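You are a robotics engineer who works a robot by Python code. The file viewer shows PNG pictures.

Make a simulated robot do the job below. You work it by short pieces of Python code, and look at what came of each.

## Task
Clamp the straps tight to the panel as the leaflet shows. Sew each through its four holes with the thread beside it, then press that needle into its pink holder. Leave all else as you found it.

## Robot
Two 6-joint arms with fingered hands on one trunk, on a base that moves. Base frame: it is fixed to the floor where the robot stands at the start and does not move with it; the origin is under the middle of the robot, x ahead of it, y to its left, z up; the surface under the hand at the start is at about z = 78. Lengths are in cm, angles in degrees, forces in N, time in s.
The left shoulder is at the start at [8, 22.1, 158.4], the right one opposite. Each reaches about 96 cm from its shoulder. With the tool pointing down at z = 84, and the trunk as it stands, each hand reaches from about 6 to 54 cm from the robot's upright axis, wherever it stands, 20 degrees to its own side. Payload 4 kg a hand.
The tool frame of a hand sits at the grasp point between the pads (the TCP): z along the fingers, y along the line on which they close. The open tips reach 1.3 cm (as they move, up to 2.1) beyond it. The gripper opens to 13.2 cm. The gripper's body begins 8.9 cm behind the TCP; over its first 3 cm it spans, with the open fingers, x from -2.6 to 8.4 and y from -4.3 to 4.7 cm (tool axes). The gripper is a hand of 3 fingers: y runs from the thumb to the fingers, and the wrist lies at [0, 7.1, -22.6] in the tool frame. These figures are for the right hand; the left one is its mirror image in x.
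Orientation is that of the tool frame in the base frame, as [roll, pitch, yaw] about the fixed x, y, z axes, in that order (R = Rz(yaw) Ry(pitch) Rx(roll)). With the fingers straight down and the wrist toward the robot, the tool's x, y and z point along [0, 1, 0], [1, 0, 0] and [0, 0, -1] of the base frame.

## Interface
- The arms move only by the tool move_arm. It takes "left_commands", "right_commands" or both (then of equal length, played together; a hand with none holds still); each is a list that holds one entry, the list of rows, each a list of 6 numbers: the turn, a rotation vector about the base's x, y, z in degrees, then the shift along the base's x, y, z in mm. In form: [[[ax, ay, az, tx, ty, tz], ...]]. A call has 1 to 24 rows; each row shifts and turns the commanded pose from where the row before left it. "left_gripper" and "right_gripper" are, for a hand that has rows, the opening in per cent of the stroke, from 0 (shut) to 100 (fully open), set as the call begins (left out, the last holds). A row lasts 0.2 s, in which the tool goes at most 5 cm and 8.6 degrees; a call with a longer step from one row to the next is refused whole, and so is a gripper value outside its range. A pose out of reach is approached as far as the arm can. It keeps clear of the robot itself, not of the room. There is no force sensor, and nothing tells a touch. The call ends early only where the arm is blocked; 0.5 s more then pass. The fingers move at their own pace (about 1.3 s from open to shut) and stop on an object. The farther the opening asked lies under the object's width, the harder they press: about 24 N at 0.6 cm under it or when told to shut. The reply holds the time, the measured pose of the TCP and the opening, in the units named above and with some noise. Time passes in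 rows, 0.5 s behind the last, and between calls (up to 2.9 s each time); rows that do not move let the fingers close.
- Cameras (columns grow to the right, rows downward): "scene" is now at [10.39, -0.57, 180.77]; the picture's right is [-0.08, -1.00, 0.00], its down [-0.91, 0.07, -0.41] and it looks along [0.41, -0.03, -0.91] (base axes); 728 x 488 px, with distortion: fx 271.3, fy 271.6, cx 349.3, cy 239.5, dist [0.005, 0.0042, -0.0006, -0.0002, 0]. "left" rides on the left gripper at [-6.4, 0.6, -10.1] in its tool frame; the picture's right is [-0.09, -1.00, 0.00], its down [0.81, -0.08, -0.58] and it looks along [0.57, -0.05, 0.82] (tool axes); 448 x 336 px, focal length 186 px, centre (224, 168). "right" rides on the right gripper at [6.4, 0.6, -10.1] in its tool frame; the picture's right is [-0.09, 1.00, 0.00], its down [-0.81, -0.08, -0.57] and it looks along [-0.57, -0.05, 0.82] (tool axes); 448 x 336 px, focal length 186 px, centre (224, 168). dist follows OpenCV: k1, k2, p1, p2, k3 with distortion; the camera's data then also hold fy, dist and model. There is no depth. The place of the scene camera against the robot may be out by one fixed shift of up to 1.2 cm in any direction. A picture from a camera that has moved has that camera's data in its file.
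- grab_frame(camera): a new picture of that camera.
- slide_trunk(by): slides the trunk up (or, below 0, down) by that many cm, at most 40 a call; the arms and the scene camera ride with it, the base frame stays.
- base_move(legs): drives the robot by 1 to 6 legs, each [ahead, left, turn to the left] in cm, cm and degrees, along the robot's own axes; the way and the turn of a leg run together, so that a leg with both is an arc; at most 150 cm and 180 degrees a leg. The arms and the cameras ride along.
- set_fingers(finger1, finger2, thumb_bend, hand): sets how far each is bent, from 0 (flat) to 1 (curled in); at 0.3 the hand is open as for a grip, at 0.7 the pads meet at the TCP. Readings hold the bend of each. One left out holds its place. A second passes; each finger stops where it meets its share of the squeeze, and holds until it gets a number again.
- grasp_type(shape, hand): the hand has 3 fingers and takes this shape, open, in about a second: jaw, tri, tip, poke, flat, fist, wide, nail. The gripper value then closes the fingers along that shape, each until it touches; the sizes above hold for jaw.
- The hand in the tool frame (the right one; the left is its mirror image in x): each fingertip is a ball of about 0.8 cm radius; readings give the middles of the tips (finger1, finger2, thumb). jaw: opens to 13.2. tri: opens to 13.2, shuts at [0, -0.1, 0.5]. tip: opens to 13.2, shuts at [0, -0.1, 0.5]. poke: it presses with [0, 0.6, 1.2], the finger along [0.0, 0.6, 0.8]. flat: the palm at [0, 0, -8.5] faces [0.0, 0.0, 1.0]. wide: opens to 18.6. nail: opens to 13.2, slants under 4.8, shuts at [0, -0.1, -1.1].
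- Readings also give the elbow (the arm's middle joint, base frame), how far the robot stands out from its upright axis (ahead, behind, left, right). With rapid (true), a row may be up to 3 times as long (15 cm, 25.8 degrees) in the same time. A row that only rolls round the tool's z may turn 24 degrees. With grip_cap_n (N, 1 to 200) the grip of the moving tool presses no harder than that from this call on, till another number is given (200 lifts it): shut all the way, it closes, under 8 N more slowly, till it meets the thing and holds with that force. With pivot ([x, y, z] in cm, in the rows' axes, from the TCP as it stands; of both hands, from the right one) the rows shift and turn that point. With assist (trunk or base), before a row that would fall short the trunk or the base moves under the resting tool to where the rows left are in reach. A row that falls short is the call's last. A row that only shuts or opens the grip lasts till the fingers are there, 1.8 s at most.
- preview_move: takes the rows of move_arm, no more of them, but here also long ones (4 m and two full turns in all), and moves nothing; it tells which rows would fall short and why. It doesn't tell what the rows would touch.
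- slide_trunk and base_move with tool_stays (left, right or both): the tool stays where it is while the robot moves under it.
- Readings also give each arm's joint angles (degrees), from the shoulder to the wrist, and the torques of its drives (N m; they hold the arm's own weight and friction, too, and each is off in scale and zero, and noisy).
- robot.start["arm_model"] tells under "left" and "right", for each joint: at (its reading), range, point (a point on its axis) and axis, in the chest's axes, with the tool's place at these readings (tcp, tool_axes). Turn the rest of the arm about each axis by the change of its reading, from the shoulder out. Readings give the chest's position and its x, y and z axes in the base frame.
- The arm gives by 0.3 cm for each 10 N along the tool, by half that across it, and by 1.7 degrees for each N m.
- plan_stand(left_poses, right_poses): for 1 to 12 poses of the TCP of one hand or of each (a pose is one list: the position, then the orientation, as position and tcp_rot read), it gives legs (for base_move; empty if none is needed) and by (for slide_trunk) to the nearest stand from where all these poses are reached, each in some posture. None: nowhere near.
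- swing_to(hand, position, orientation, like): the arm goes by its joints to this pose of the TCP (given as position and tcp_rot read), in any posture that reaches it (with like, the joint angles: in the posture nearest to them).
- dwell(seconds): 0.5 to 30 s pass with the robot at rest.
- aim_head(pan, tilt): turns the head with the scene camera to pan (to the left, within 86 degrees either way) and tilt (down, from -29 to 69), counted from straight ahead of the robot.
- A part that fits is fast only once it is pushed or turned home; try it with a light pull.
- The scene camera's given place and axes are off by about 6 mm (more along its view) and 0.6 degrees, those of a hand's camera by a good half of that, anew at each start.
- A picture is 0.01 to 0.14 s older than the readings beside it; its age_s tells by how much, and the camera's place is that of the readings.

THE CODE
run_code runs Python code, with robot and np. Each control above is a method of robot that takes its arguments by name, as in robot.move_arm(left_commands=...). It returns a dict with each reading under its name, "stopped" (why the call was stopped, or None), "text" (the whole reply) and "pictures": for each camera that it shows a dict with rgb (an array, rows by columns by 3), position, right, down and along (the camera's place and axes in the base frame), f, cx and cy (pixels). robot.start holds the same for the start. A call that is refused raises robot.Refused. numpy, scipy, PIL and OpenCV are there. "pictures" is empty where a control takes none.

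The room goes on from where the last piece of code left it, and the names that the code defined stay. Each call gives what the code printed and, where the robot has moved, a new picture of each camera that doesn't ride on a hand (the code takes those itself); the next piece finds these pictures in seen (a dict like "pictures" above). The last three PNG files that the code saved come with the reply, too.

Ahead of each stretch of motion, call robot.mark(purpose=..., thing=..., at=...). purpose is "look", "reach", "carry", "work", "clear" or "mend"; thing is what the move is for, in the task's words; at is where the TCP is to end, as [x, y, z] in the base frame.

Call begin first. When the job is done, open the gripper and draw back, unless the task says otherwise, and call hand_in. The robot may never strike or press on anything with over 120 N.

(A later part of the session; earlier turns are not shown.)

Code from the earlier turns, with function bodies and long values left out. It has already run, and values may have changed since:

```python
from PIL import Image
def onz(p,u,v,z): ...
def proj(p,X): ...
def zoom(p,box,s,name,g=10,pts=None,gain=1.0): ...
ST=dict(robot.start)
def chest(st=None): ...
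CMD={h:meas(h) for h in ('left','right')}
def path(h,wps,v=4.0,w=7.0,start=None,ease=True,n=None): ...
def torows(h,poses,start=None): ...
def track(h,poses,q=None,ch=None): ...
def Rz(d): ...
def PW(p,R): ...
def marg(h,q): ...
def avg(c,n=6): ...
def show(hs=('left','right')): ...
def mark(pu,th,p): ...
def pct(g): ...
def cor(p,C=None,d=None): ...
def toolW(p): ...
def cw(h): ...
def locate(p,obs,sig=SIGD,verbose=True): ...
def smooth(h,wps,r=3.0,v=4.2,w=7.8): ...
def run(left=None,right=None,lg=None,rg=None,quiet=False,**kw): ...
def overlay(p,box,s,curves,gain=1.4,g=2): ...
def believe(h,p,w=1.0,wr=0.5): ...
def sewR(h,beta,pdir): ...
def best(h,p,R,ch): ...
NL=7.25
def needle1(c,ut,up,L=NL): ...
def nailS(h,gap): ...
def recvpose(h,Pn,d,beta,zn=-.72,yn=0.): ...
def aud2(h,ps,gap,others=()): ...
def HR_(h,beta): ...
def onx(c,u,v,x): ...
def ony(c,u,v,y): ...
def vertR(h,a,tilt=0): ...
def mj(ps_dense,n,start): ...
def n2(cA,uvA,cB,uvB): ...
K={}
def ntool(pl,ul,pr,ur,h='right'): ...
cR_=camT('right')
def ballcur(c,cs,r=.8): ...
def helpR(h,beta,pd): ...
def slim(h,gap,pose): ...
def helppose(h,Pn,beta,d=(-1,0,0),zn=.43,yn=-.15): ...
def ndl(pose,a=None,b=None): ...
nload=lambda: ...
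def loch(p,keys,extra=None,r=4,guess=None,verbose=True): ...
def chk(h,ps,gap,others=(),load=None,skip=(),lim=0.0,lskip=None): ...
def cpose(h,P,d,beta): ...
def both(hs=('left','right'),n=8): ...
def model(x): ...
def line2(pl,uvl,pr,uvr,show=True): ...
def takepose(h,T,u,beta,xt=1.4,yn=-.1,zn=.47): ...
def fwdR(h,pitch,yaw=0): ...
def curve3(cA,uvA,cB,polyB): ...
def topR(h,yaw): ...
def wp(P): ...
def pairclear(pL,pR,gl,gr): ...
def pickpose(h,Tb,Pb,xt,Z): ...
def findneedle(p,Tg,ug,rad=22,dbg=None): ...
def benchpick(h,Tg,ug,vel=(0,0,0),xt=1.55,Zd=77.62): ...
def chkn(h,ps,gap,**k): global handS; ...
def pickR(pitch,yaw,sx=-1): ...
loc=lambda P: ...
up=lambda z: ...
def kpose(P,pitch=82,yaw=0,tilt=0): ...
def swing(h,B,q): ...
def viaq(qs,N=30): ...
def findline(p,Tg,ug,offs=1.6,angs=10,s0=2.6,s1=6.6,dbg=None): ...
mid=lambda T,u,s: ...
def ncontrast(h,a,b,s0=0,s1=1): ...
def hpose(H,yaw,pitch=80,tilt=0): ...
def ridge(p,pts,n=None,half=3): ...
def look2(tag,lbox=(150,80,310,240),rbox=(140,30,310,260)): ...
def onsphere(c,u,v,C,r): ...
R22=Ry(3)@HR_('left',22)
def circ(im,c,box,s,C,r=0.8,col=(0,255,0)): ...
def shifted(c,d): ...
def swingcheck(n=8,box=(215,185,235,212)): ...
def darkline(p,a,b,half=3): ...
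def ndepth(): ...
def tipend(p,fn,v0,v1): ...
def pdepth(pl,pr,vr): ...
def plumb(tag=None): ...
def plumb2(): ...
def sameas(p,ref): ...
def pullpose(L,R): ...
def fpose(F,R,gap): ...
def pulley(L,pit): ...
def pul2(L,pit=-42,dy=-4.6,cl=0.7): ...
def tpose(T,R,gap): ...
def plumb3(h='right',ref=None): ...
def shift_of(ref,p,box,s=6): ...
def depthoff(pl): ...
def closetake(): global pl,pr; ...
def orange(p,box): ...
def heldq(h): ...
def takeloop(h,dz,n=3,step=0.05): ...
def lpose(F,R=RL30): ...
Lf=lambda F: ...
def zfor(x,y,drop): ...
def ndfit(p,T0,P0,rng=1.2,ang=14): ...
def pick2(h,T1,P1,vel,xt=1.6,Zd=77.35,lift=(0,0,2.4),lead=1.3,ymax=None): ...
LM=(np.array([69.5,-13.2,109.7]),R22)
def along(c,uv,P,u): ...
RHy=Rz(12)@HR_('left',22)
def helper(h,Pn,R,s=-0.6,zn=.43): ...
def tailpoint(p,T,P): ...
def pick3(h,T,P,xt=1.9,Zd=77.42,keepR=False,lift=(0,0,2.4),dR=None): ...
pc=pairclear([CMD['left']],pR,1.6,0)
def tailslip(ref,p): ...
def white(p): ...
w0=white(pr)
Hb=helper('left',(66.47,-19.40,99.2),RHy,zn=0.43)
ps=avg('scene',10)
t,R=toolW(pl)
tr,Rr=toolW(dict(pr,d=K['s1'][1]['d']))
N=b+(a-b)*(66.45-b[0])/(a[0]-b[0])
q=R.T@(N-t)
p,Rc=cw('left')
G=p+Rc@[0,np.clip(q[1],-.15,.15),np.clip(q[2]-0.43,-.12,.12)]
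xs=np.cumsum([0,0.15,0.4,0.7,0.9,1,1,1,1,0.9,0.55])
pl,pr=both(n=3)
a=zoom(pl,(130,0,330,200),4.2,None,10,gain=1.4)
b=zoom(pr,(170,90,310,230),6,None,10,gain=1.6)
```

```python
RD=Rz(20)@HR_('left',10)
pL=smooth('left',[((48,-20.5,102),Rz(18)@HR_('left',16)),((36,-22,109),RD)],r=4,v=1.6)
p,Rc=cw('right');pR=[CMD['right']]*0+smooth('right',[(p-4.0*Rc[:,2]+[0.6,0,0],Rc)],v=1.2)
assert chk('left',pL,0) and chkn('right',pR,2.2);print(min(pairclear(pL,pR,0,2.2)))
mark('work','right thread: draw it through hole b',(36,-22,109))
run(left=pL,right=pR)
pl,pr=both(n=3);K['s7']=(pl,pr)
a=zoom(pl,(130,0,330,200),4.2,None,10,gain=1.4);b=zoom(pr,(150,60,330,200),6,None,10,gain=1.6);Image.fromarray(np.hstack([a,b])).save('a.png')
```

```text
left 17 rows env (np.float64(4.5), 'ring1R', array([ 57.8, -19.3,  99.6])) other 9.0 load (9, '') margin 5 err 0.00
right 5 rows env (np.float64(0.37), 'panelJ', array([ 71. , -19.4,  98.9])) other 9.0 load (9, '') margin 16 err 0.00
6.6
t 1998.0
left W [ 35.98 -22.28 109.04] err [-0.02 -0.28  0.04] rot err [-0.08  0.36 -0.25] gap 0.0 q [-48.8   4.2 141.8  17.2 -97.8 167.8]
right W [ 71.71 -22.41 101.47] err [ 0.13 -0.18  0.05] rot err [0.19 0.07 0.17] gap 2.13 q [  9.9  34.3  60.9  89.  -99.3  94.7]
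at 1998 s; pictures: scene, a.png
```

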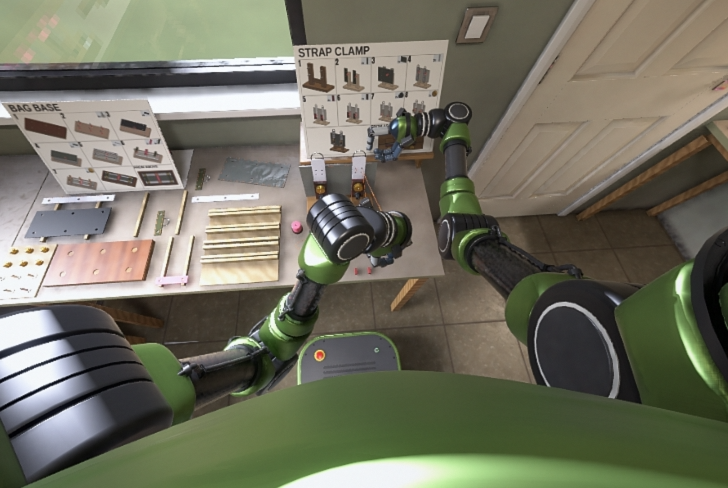

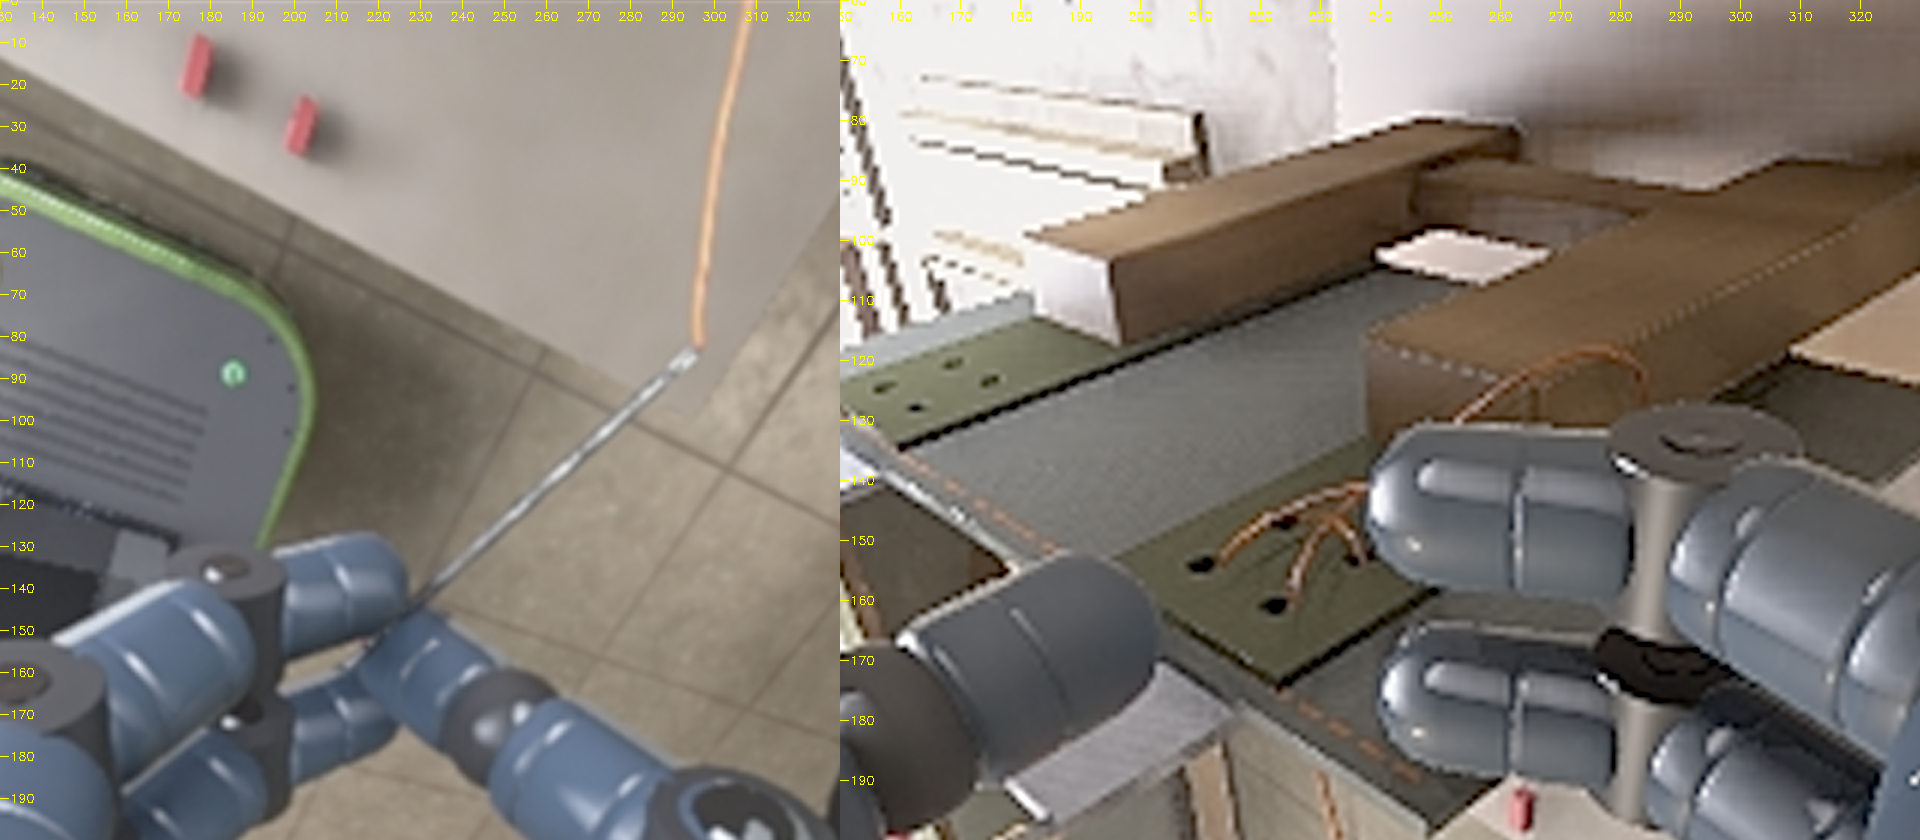

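```python
Bf=np.array([67.9,-19.4,99.2]);tl=np.array([-5.0,-4.6,0.6])
p,Rc=cw('left');print(np.linalg.norm(p+Rc@tl-Bf))
for P,R_ in [((40,-25,133),Rz(20)@HR_('left',35)),((42,-30,132),Rz(20)@HR_('left',40)),((38,-45,108),Rz(45)@HR_('left',25)),((36,-42,100),Rz(45)@HR_('left',25)),((40,-50,100),Rz(50)@HR_('left',30)),((34,-36,108),Rz(35)@HR_('left',25)),((40,-40,122),Rz(35)@HR_('left',35))]:
    P=np.array(P,float);pL=smooth('left',[(P,R_)],v=1.5);Q,E=track('left',pL);print(P,round(np.linalg.norm(P+R_@tl-Bf),1),round(min(marg('left',q) for q in Q)),E.max().round(2),Q[-1].round(0),min(pairclear(pL,[CMD['right']],0,2.2)))
```

```text
27.997691983606746
[ 40. -25. 133.] 42.7 0 3.85 [ -40.   37.  147.   32. -108.  172.] 6.4
[ 42. -30. 132.] 42.4 0 1.93 [-43.  32. 141.  27. -94. 172.] 5.8
[ 38. -45. 108.] 35.8 0 11.46 [-73.  22. 108. -26. -69. 172.] -8.2
[ 36. -42. 100.] 33.7 0 13.83 [-74.  12. 108. -29. -61. 172.] -5.7
[ 40. -50. 100.] 36.6 0 18.26 [-75.  25.  89. -41. -55. 172.] -8.4
[ 34. -36. 108.] 33.9 0 7.1 [-70.   7. 129. -14. -72. 172.] -5.1
[ 40. -40. 122.] 39.1 0 4.73 [-65.  24. 128.  -9. -77. 172.] -2.1
at 1998 s; pictures: none, as the robot has not moved
```

```python
RD2=Rz(22)@HR_('left',8);D_=np.array([48.5,-24.5,79.45])
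pL=smooth('left',[((43,-22.5,97),Rz(20)@HR_('left',12)),((47.5,-24.2,84),RD2),(D_,RD2)],r=3,v=2.0)
p,Rc=cw('right');SBp=(np.array([58,-44,88.]),fwdR('right',20,-5))
pR=smooth('right',[((72,-29,103),sewR('right',-42,[-1,0,0])),((66,-40,98),sewR('right',-20,[-1,0,0])),SBp],r=3,v=2.0)
pc=pairclear(pL,pR,0,2.2);print(min(pc));assert chk('left',pL,0,lim=0.05) and chkn('right',pR,2.2) and min(pc)>2
mark('carry','right needle: lay it down for the right hand',D_)
run(left=pL,right=pR)
pl,pr=both(n=3);K['s8']=(pl,pr)
a=zoom(pl,(130,0,330,200),4.2,None,10,gain=1.4);b=zoom(pr,(0,100,280,300),4.2,None,20,gain=1.3);Image.fromarray(np.hstack([a,b])).save('a.png')
```

```text
7.1
left 18 rows env (np.float64(0.06), 'table', array([ 48.5, -24.5,  79.4])) other 9.0 load (9, '') margin 6 err 0.00
right 18 rows env (np.float64(1.2), 'panelJ', array([ 71.6, -22.7, 101.5])) other 9.0 load (9, '') margin 0 err 0.00
Traceback (most recent call last):
  File "code701", line 5, in <module>
    pc=pairclear(pL,pR,0,2.2);print(min(pc));assert chk('left',pL,0,lim=0.05) and chkn('right',pR,2.2) and min(pc)>2
                                                    ^^^^^^^^^^^^^^^^^^^^^^^^^^^^^^^^^^^^^^^^^^^^^^^^^^^^^^^^^^^^^^^^
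AssertionError
at 1998 s; pictures: none, as the robot has not moved
```

```python
SBp=(np.array([58,-39,86.]),fwdR('right',8,-8))
pR=smooth('right',[((72.5,-28.5,101.5),sewR('right',-42,[-1,0,0])),((68.5,-35,95),sewR('right',-24,[-1,0,0])),SBp],r=3,v=2.0)
pc=pairclear(pL,pR,0,2.2);print(min(pc));assert chk('left',pL,0,lim=0.05) and chkn('right',pR,2.2) and min(pc)>2
mark('carry','right needle: lay it down for the right hand',D_)
run(left=pL,right=pR)
pl,pr=both(n=3);K['s8']=(pl,pr)
a=zoom(pl,(130,0,330,200),4.2,None,10,gain=1.4);b=zoom(pr,(0,100,280,300),4.2,None,20,gain=1.3);Image.fromarray(np.hstack([a,b])).save('a.png')
```

```text
7.1
left 18 rows env (np.float64(0.06), 'table', array([ 48.5, -24.5,  79.4])) other 9.0 load (9, '') margin 6 err 0.00
right 17 rows env (np.float64(1.23), 'panelJ', array([ 71.7, -22.7, 101.4])) other 9.0 load (9, '') margin 7 err 0.00
t 2002.9
left W [ 48.53 -24.63  79.33] err [ 0.03 -0.13 -0.12] rot err [-0.04  0.07 -0.39] gap 0.0 q [-38.7   3.3  88.2  28.9 -51.2 139.6]
right W [ 58.04 -39.28  85.87] err [ 0.04 -0.28 -0.13] rot err [0.21 0.21 0.22] gap 2.13 q [ 16.3   6.   97.5  41.4 -99.1  88. ]
at 2003 s; pictures: scene
```

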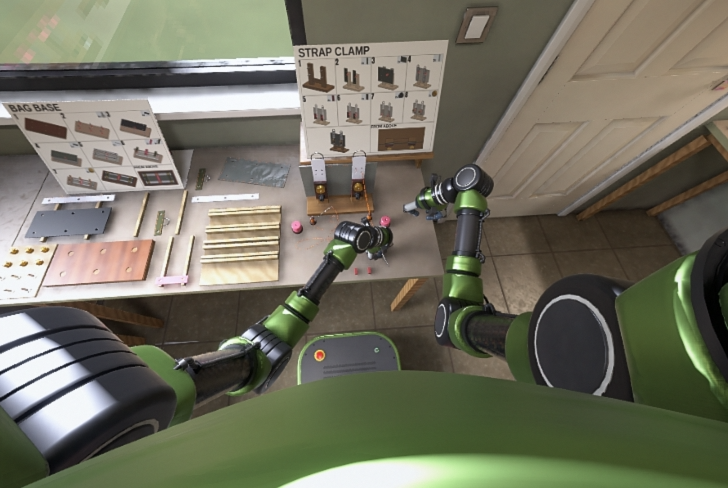

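```python
pl,pr=both(n=3);zoom(pl,(130,0,350,200),4.2,'b.png',10,gain=1.3);zoom(pr,(0,100,280,320),3.8,'c.png',20,gain=1.3)
```

```text
at 2006 s; pictures: b.png, c.png
```

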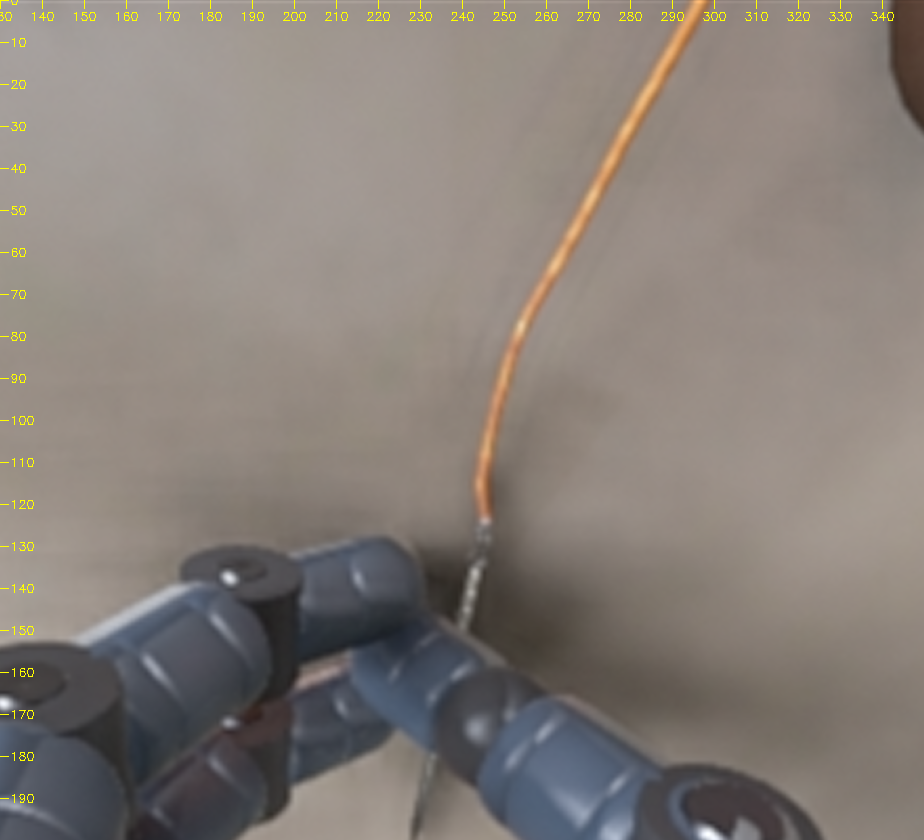

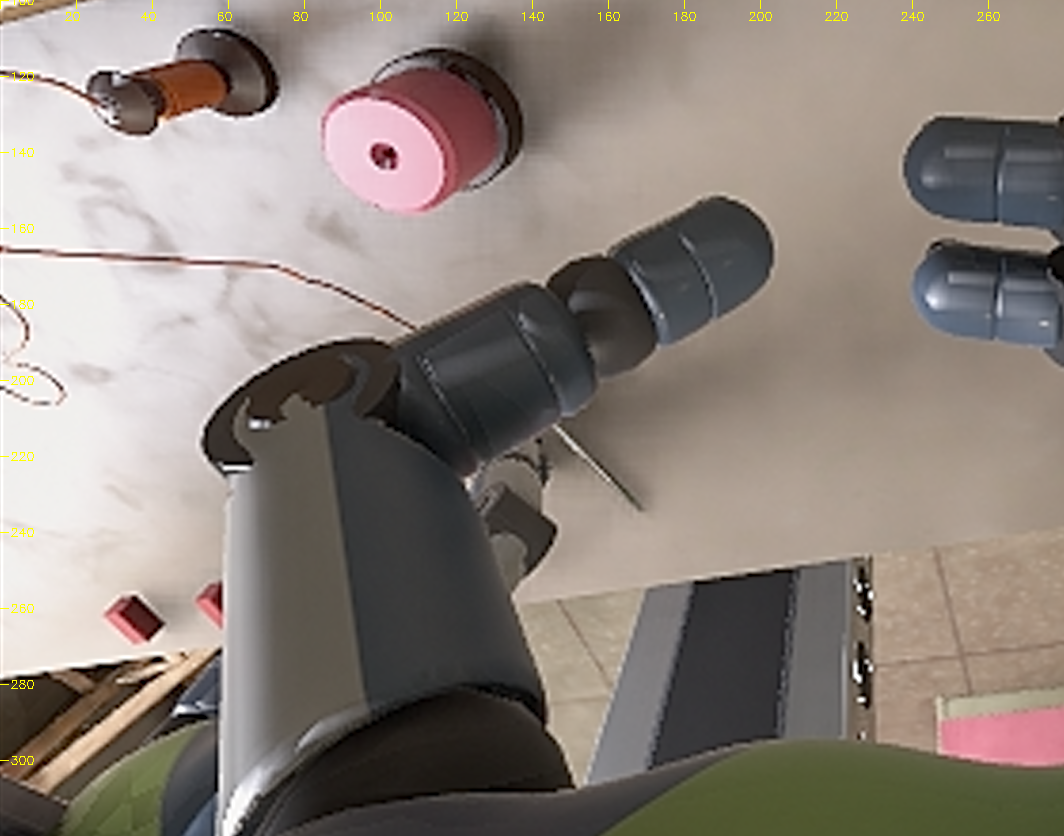

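```python
cl=cor(pl);T=onz(cl,245.5,123.5,78.1);P=onz(cl,228.3,200,78.1);print(T,P,np.linalg.norm(T-P),np.degrees(np.arctan2(*(T-P)[[1,0]])));P=T+(P-T)/np.linalg.norm(P-T)*NL
G=pickpose('right',T,P,1.9,79.2);print(best('right',*G,chest()))
p,Rc=cw('left')
pL=smooth('left',[(p+[0,1.5,4],Rc),((53,-12,97),Rz(10)@HR_('left',15)),((63,-12.5,109.5),R22),LM],r=4,v=3.2)
pR=[CMD['right']]*4+smooth('right',[((52,-31,82),topR('right',8)),G],r=3,v=1.6)
pc=pairclear(pL,pR,3,1.8);print(min(pc));assert chk('left',pL,3,lim=-0.1) and chkn('right',pR,1.8,skip=('table',)) and min(pc)>2
mark('reach','right needle',G[0])
run(left=pL,right=pR,lg=pct(4.0),rg=pct(1.8),grip_cap_n=15)
pr=avg('right',3);T1,P1=tailpoint(pr,T,P);print(T1,P1)
Image.fromarray(overlay(pr,(160,90,280,230),6,[(proj(cor(pr),np.linspace(T1,P1,12)),(255,0,0))],gain=1.3,g=10)).save('b.png')
```

```text
[ 51.04 -25.5   78.1 ] [ 44.36 -27.74  78.1 ] 7.040129051003045 18.565239190911534
[-2, 0, 93, 39, -103, 80] m12 | [-2, 0, 93, -141, 103, -100] m12
8.9
left 15 rows env (np.float64(0.59), 'table', array([ 48.5, -24.2,  80.2])) other 9.0 load (9, '') margin 14 err 0.00
right 16 rows env (np.float64(4.39), 'holdR', array([ 55., -35.,  84.])) other 9.0 load (9, '') margin 11 err 0.01
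t 2009.9
left W [ 69.57 -13.12 109.78] err [0.07 0.08 0.08] rot err [0.11 0.16 0.05] gap 3.98 q [ -8.6  38.8  81.5  62.7 -98.9 123. ]
right W [ 49.3  -26.36  79.23] err [ 0.01 -0.11  0.03] rot err [ 0.05  0.32 -0.12] gap 1.81 q [  -1.6   -0.3   94.1   39.4 -103.1   80.1]
[ 51.11 -25.73  78.1 ] [ 44.24 -28.03  78.1 ]
at 2010 s; pictures: scene, b.png
```

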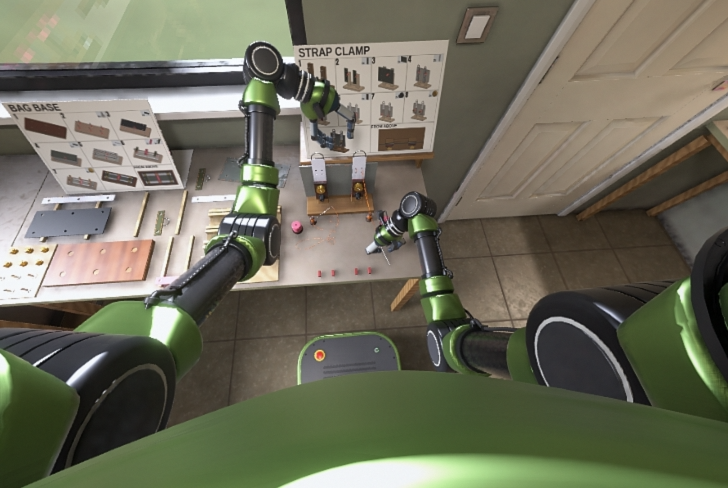

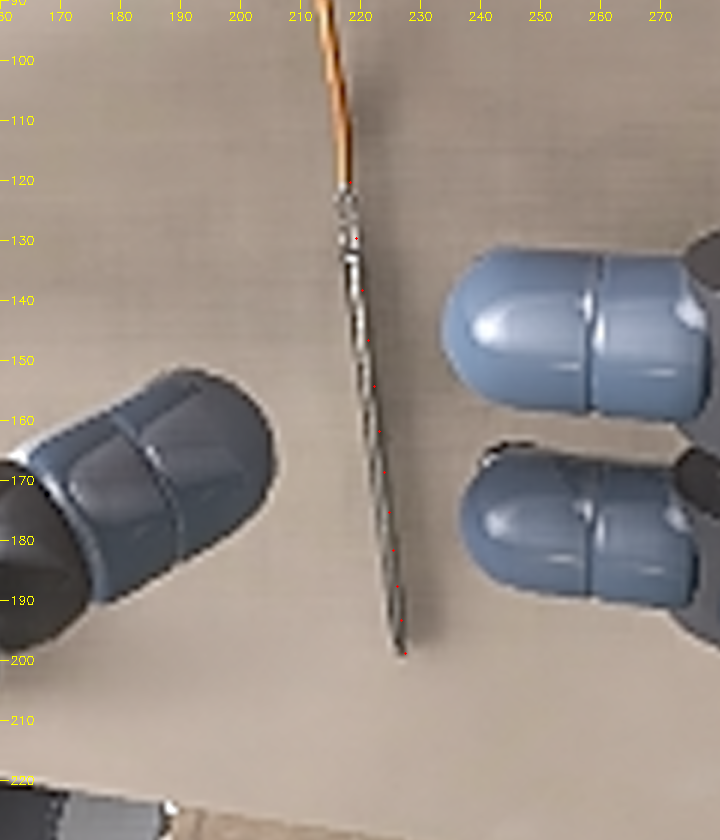

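```python
pr=pick3('right',T1,P1,xt=2.1);pl=avg('left',4);zoom(pl,(170,40,290,150),7,'a.png',10,gain=1.5)
```

```text
in tool [1.97 0.3  0.37] [-5.28  0.4   0.42]
t 2015.9 gap 0.0 [[1.22, 0.48, -1.12], [-1.25, 0.36, -1.09], [0.0, -0.57, -1.26]] [0.76, 0.76, 0.6]
[[1.27, 0.31, -1.12], [-1.25, 0.36, -1.09], [-0.01, -0.69, -1.34]]
at 2018 s; pictures: scene, b.png, a.png
```

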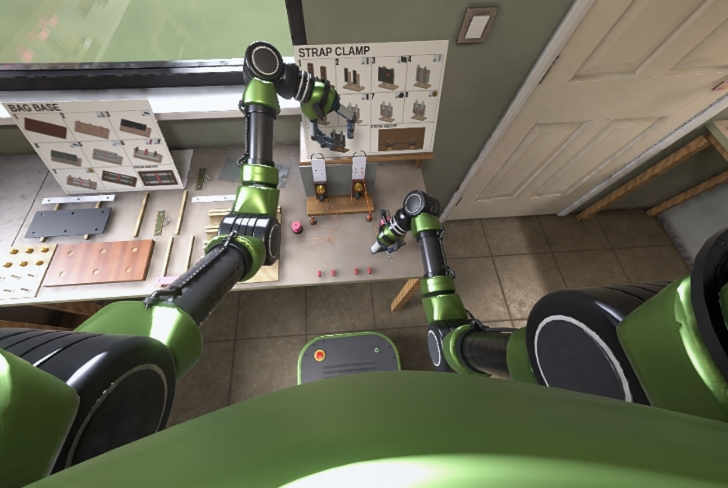

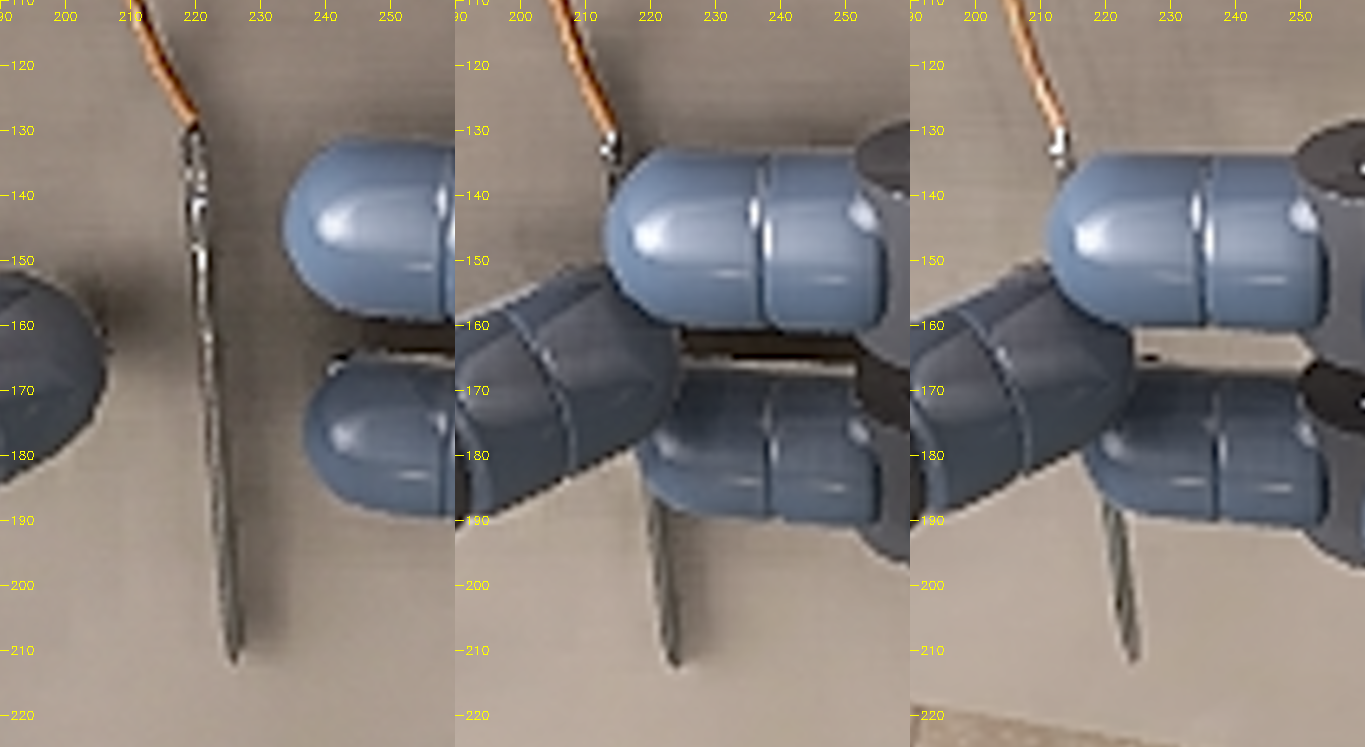

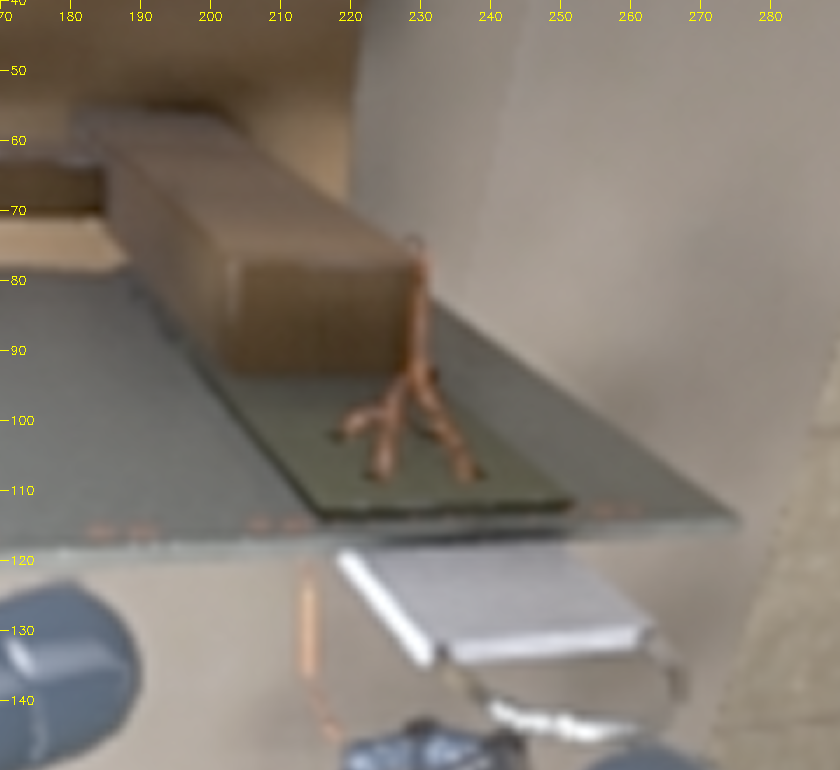

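```python
nT,nP=needle1(cR_,(213.2,130),(224.5,212),L=7.22);print(nT,nP)
for uu,R_ in (((-0.82,-0.5,-0.28),fwdR('right',25,0)),((-0.85,-0.42,-0.3),fwdR('right',30,0)),((-0.85,-0.42,-0.3),fwdR('right',20,-10)),((-0.9,-0.3,-0.32),fwdR('right',25,0)),((-0.75,-0.6,-0.28),fwdR('right',35,-5))):
    uu=np.array(uu)/np.linalg.norm(uu);print(uu.round(2),[(L,(Bf+L*uu).round(0).tolist(),best('right',Bf+L*uu,R_,chest())[:36]) for L in (38,46)])
```

```text
[ 1.91 -0.29 -0.36] [-5.31 -0.27 -0.36]
[-0.82 -0.5  -0.28] [(38, [37.0, -38.0, 89.0], '[38, -32, 131, 47, -104, 53] m11 | ['), (46, [30.0, -42.0, 86.0], 'lim -3')]
[-0.85 -0.42 -0.3 ] [(38, [35.0, -35.0, 88.0], '[36, -40, 132, 49, -95, 46] m15 | [3'), (46, [29.0, -39.0, 85.0], '[71, -42, 128, 40, -116, 17] m0 | [7')]
[-0.85 -0.42 -0.3 ] [(38, [35.0, -35.0, 88.0], '[26, -37, 133, 44, -90, 70] m13 | [2'), (46, [29.0, -39.0, 85.0], '[57, -42, 131, 42, -106, 42] m9 | [5')]
[-0.9  -0.3  -0.32] [(38, [34.0, -31.0, 87.0], '[17, -43, 133, 46, -82, 62] m13 | [1'), (46, [27.0, -33.0, 84.0], '[56, -50, 131, 41, -103, 27] m12 | [')]
[-0.75 -0.6  -0.28] [(38, [39.0, -42.0, 89.0], '[47, -31, 127, 52, -99, 43] m15 | [4'), (46, [33.0, -47.0, 86.0], '[71, -29, 123, 48, -115, 25] m0 | [7')]
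at 2018 s; pictures: none, as the robot has not moved
```

```python
uu=np.array([-0.85,-0.42,-0.3]);uu/=np.linalg.norm(uu);RT=fwdR('right',20,-8)
pR=smooth('right',[((43,-30,85),fwdR('right',12,8)),(Bf+40*uu,RT)],r=3,v=1.3);assert chkn('right',pR,0,skip=('table',))
mark('work','right thread: pull the last stitch tight',Bf+43*uu)
run(right=pR)
pl,pr=both(n=4);a=zoom(pl,(190,60,270,140),9,None,10,gain=1.5);b=zoom(pr,(170,100,270,220),6,None,10,gain=1.3);Image.fromarray(np.hstack([a,b])).save('a.png')
```

```text
right 17 rows env (np.float64(5.96), 'holdR', array([ 49. , -27.2,  80. ])) other 9.0 load (9, '') margin 11 err 0.01
ENDED EARLY None ["right hand out of reach, approached as far as the arm can: row 11 (row 11: the arm would meet the robot's body; short by 0.3 cm and 0.0 degrees)", "right joints allow a turn about the tool's z of: [0.0, -30.0]"]
right W [ 39.56 -32.36  85.96] err [-0. -0.  0.] rot err [-0.    0.01 -0.01] gap 0.0 q [ 14.8 -26.6 126.2  42.7 -96.4  74.7]
Traceback (most recent call last):
  File "code707", line 4, in <module>
    run(right=pR)
    ~~~^^^^^^^^^^
  File "code75", line 23, in run
    print('ENDED EARLY',r['stopped'],odd);sync(D.keys());show(D.keys());raise RuntimeError('ended early')
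                                                                        ^^^^^^^^^^^^^^^^^^^^^^^^^^^^^^^^^
RuntimeError: ended early
at 2021 s; pictures: scene
```

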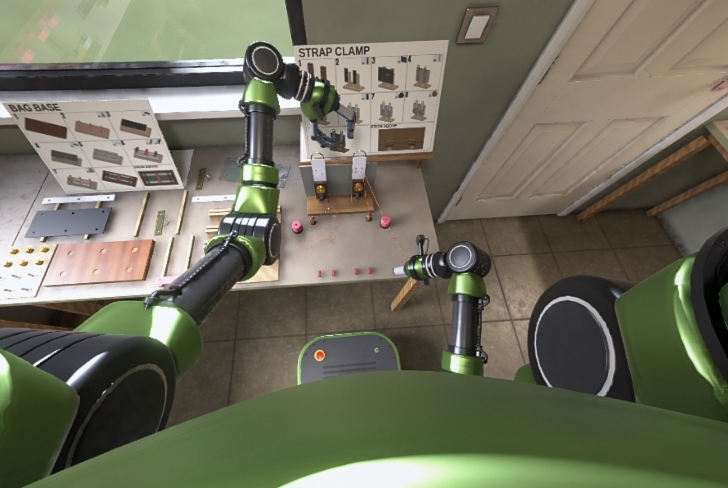

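```python
def prev(h,ps):
    ps=ps if len(ps)<=24 else [ps[int(round(i))] for i in np.linspace(0,len(ps)-1,24)]
    r=robot.preview_move(**{h+'_commands':[torows(h,ps)]});return [l for l in r['text'].split('\n') if 'reach' in l or 'short' in l or 'body' in l][:1]
for P,R_ in [((44,-52,88),fwdR('right',35,0)),((46,-54,88),fwdR('right',45,10)),((42,-48,84),fwdR('right',25,-5)),((42,-42,122),fwdR('right',60,0)),((38,-30,126),fwdR('right',50,0)),((50,-57,86),fwdR('right',50,15))]:
    P=np.array(P,float);pR=smooth('right',[(P,R_)],v=1.5);Q,E=track('right',pR);d=Bf-P;print(P,round(np.linalg.norm(Bf-P-R_@nT),1),'off',np.degrees(np.arccos(R_[:,0]@d/np.linalg.norm(d))).round(),round(min(marg('right',q) for q in Q)),E.max().round(2),prev('right',pR))
```

```text
[ 44. -52.  88.] 40.6 off 52.0 3 0.0 ["right hand would fall short: row 1, 2, 3, 4, 5, 6, 7, 8, 9, 10, 11, 12, 13, 14, 15 (row 1: the arm would meet the robot's body; short by 0.6 cm and 1.0 degrees; another posture of the arm reaches the last pose; with assist the robot looks for a place from which the rows are in reach)"]
[ 46. -54.  88.] 41.1 off 50.0 0 1.13 ["right hand would fall short: row 1, 2, 3, 4, 5, 6, 7, 8, 9, 10, 11, 12, 13, 14, 15, 16, 17 (row 1: the arm would meet the robot's body; short by 0.6 cm and 1.0 degrees; the last pose is in reach with the trunk moved by 5.0 cm; with assist the robot looks for a place from which the rows are in reach)"]
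[ 42. -48.  84.] 40.0 off 48.0 10 0.01 ["right hand would fall short: row 1, 2, 3, 4, 5, 6, 7, 8, 9, 10, 11, 12 (row 1: the arm would meet the robot's body; short by 0.6 cm and 0.0 degrees; another posture of the arm reaches the last pose; with assist the robot looks for a place from which the rows are in reach)"]
[ 42. -42. 122.] 41.7 off 99.0 0 9.94 ["right hand would fall short: row 1, 2, 3, 4, 5, 6, 7, 8, 9, 10, 11, 12, 13, 14, 15, 16, 17, 18, 19, 20, 21, 22, 23, 24 (row 1: the arm would meet the robot's body; short by 0.4 cm and 0.0 degrees; the last pose is in reach with the trunk moved by -30.0 cm; with assist the robot looks for a place from which the rows are in reach)"]
[ 38. -30. 126.] 41.9 off 92.0 0 26.52 ["right hand would fall short: row 2, 3, 4, 5, 6, 7, 8, 9, 10, 11, 12, 13, 14, 15, 16, 17, 18, 19, 20, 21, 22, 23, 24 (row 2: the arm would meet the robot's body; short by 1.0 cm and 1.0 degrees; no clear posture reaches the last pose from here; it does with the base 7.1 cm ahead and 7.1 to the left and the trunk moved by -30.0; with assist the robot looks for a place from which the rows are in reach)"]
[ 50. -57.  86.] 42.4 off 51.0 0 0.4 ["right hand would fall short: row 1, 2, 3, 4, 5, 6, 7, 8, 9, 10, 11, 12, 13, 14, 15, 16, 17, 18, 19 (row 1: the arm would meet the robot's body; short by 0.7 cm and 1.0 degrees; the last pose is in reach with the trunk moved by 5.0 cm; with assist the robot looks for a place from which the rows are in reach)"]
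at 2028 s; pictures: scene
```

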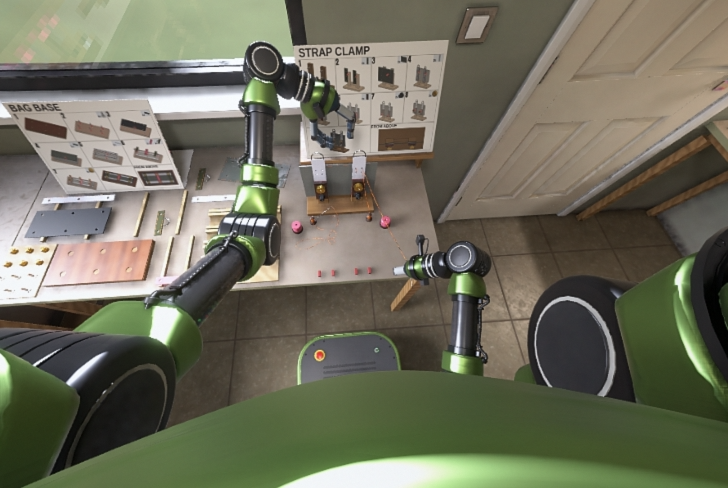

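```python
p,Rc=cw('right')
for P,R_ in [((42,-48,80.5),fwdR('right',5,-10)),((44,-52,80),fwdR('right',12,-15)),((38,-42,80.5),fwdR('right',0,-10)),((34,-36,80.5),fwdR('right',-10,0)),((48,-55,82),fwdR('right',25,-5))]:
    P=np.array(P,float);pR=smooth('right',[(p+[1.2,-2,-1.5],fwdR('right',8,0)),(P,R_)],v=1.5);Q,E=track('right',pR);d=Bf-P;print(P,round(np.linalg.norm(Bf-P-R_@nT),1),'off',np.degrees(np.arccos(R_[:,0]@d/np.linalg.norm(d))).round(),round(min(marg('right',q) for q in Q)),E.max().round(2),Q[-1].round(),[x[:90] for x in prev('right',pR)])
pl,pr=both(n=4);a=zoom(pl,(190,60,270,140),9,None,10,gain=1.5);b=zoom(pr,(170,100,270,220),6,None,10,gain=1.3);Image.fromarray(np.hstack([a,b])).save('a.png')
```

```text
[ 42.  -48.   80.5] 41.6 off 59.0 7 0.01 [  39.   -9.  104.   39. -108.   69.] ['every row is in reach']
[ 44. -52.  80.] 43.6 off 66.0 11 0.01 [  44.   -7.  101.   41. -103.   64.] ['every row is in reach']
[ 38.  -42.   80.5] 40.4 off 52.0 8 0.0 [  32.  -16.  111.   39. -107.   76.] ['every row is in reach']
[ 34.  -36.   80.5] 40.4 off 44.0 2 0.0 [  20.  -18.  112.   38. -113.   84.] ['every row is in reach']
[ 48. -55.  82.] 43.0 off 60.0 10 0.01 [  48.   -3.   97.   46. -104.   47.] ['every row is in reach']
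at 2031 s; pictures: scene, a.png
```

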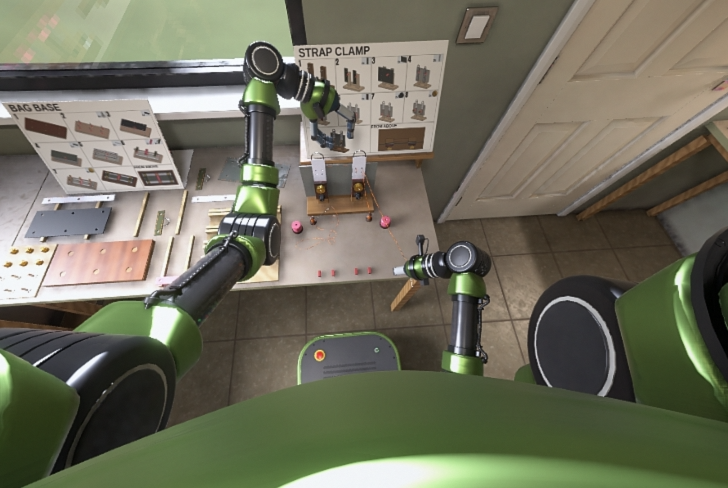

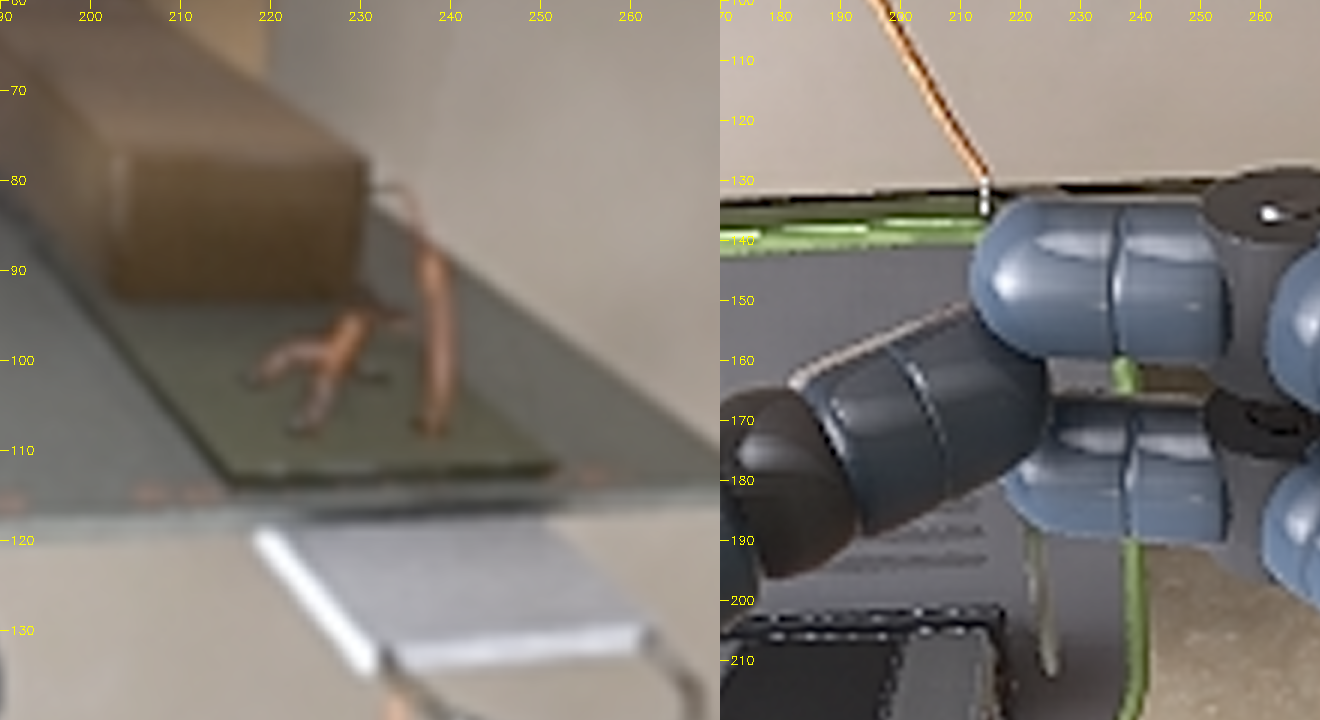

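```python
pR=smooth('right',[(p+[1.2,-2,-1.5],fwdR('right',8,0)),((42,-48,80.8),fwdR('right',6,-10))],v=1.2);assert chkn('right',pR,0,skip=('table',))
mark('work','right thread: pull the last stitch tight',(43,-50,80.5))
run(right=pR)
def watch():
    pl,pr=both(n=4);a=zoom(pl,(190,60,270,140),9,None,10,gain=1.5);b=zoom(pr,(170,100,270,220),6,None,10,gain=1.3);Image.fromarray(np.hstack([a,b])).save('a.png');return pl,pr
pl,pr=watch()
```

```text
right 16 rows env (9, '') other 9.0 load (9, '') margin 7 err 0.01
t 2035.3
right W [ 41.98 -48.18  80.64] err [-0.02 -0.18 -0.16] rot err [-0.28 -0.15  0.3 ] gap 0.0 q [  39.8  -10.   106.    39.3 -108.4   67.2]
at 2035 s; pictures: scene, a.png
```

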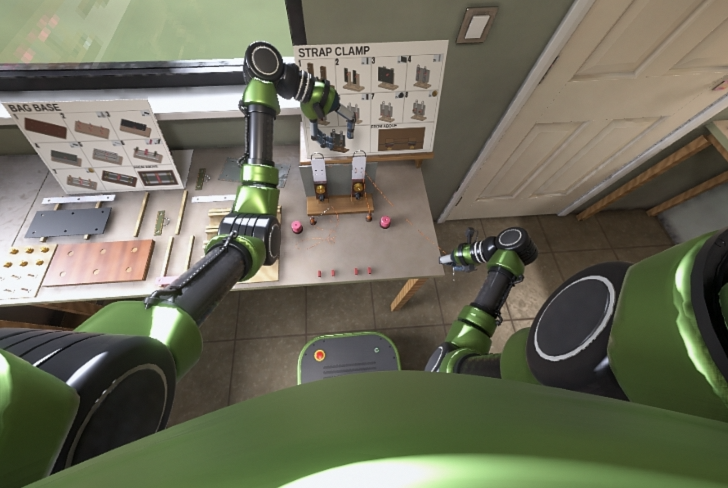

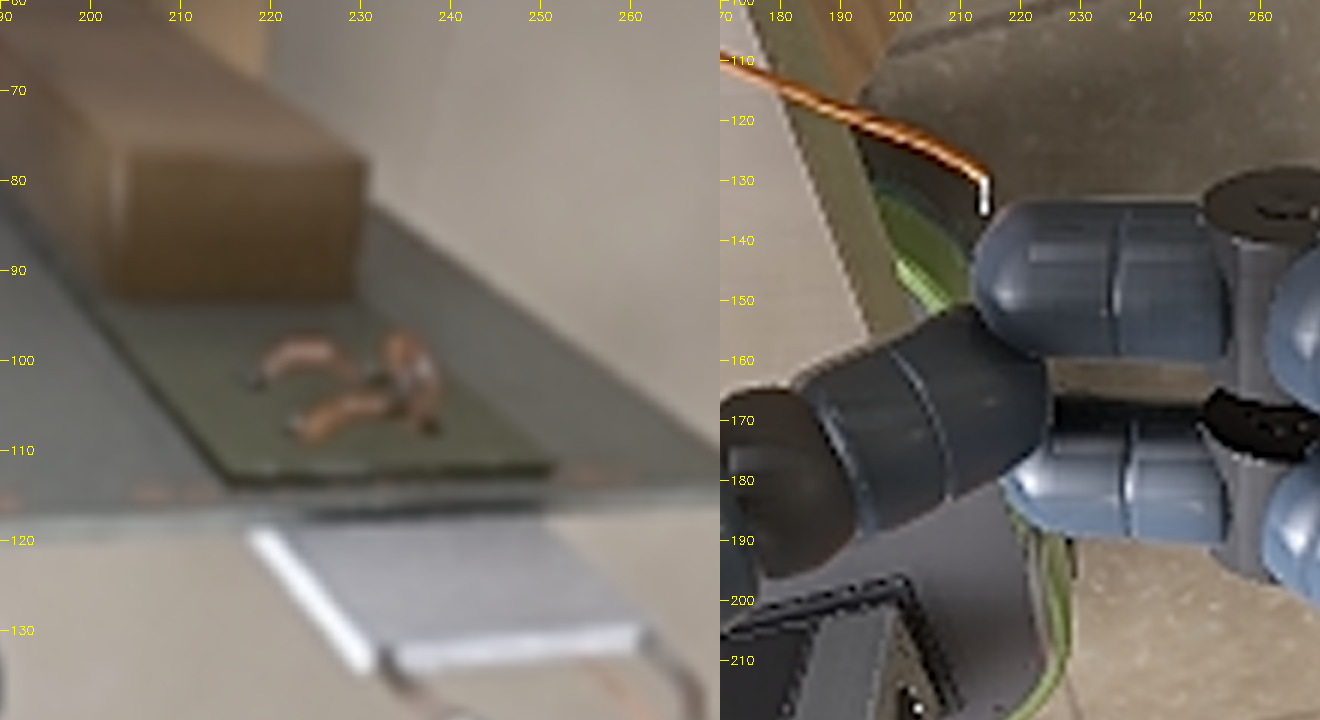

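```python
P=np.array([42.8,-52.2,79.6]);R_=fwdR('right',12,-13);print(np.linalg.norm(Bf-P-R_@nT),np.linalg.norm(Bf-cw('right')[0]-cw('right')[1]@nT))
pR=smooth('right',[(P,R_)],v=0.6);assert chkn('right',pR,0,skip=('table',));print(prev('right',pR))
run(right=pR);pl,pr=watch()
```

```text
44.515850496987426 41.41749462377523
right 9 rows env (9, '') other 9.0 load (9, '') margin 7 err 0.01
['every row is in reach']
t 2040.8
right W [ 42.78 -52.28  79.39] err [-0.02 -0.08 -0.21] rot err [-0.19  0.02 -0.02] gap 0.0 q [  46.4   -8.5  101.9   40.5 -104.5   59.6]
at 2041 s; pictures: scene, a.png
```

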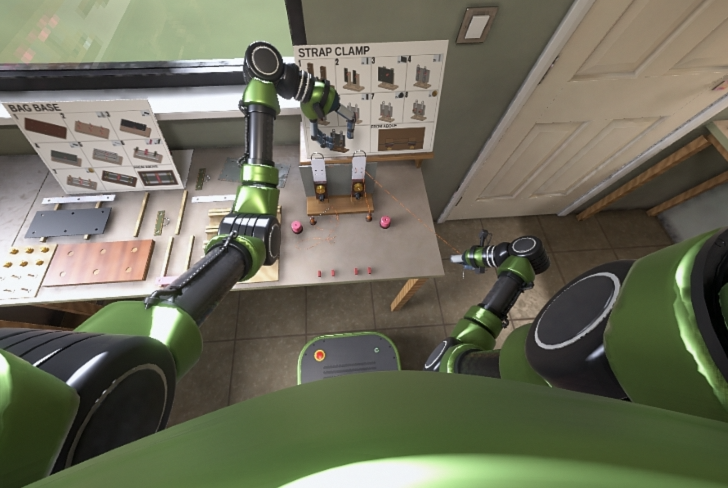

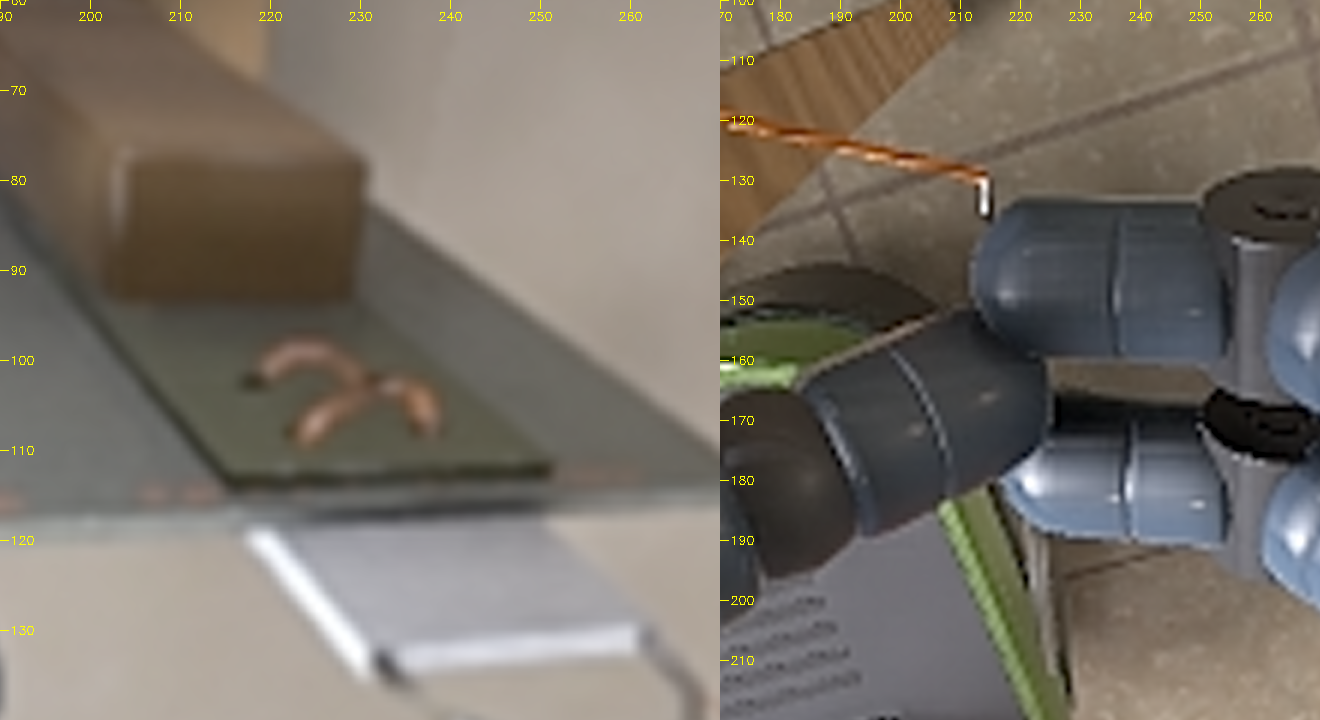

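```python
import inspect
print(cw('right'), cw('left'))
```

```text
(array([ 42.8, -52.2,  79.6]), array([[ 0.95, -0.22,  0.2 ],
       [-0.22, -0.97, -0.05],
       [ 0.21, -0.  , -0.98]])) (array([ 69.5, -13.2, 109.7]), array([[-1.  , -0.02, -0.05],
       [ 0.  ,  0.93, -0.37],
       [ 0.05, -0.37, -0.93]]))
at 2041 s; pictures: none, as the robot has not moved
```

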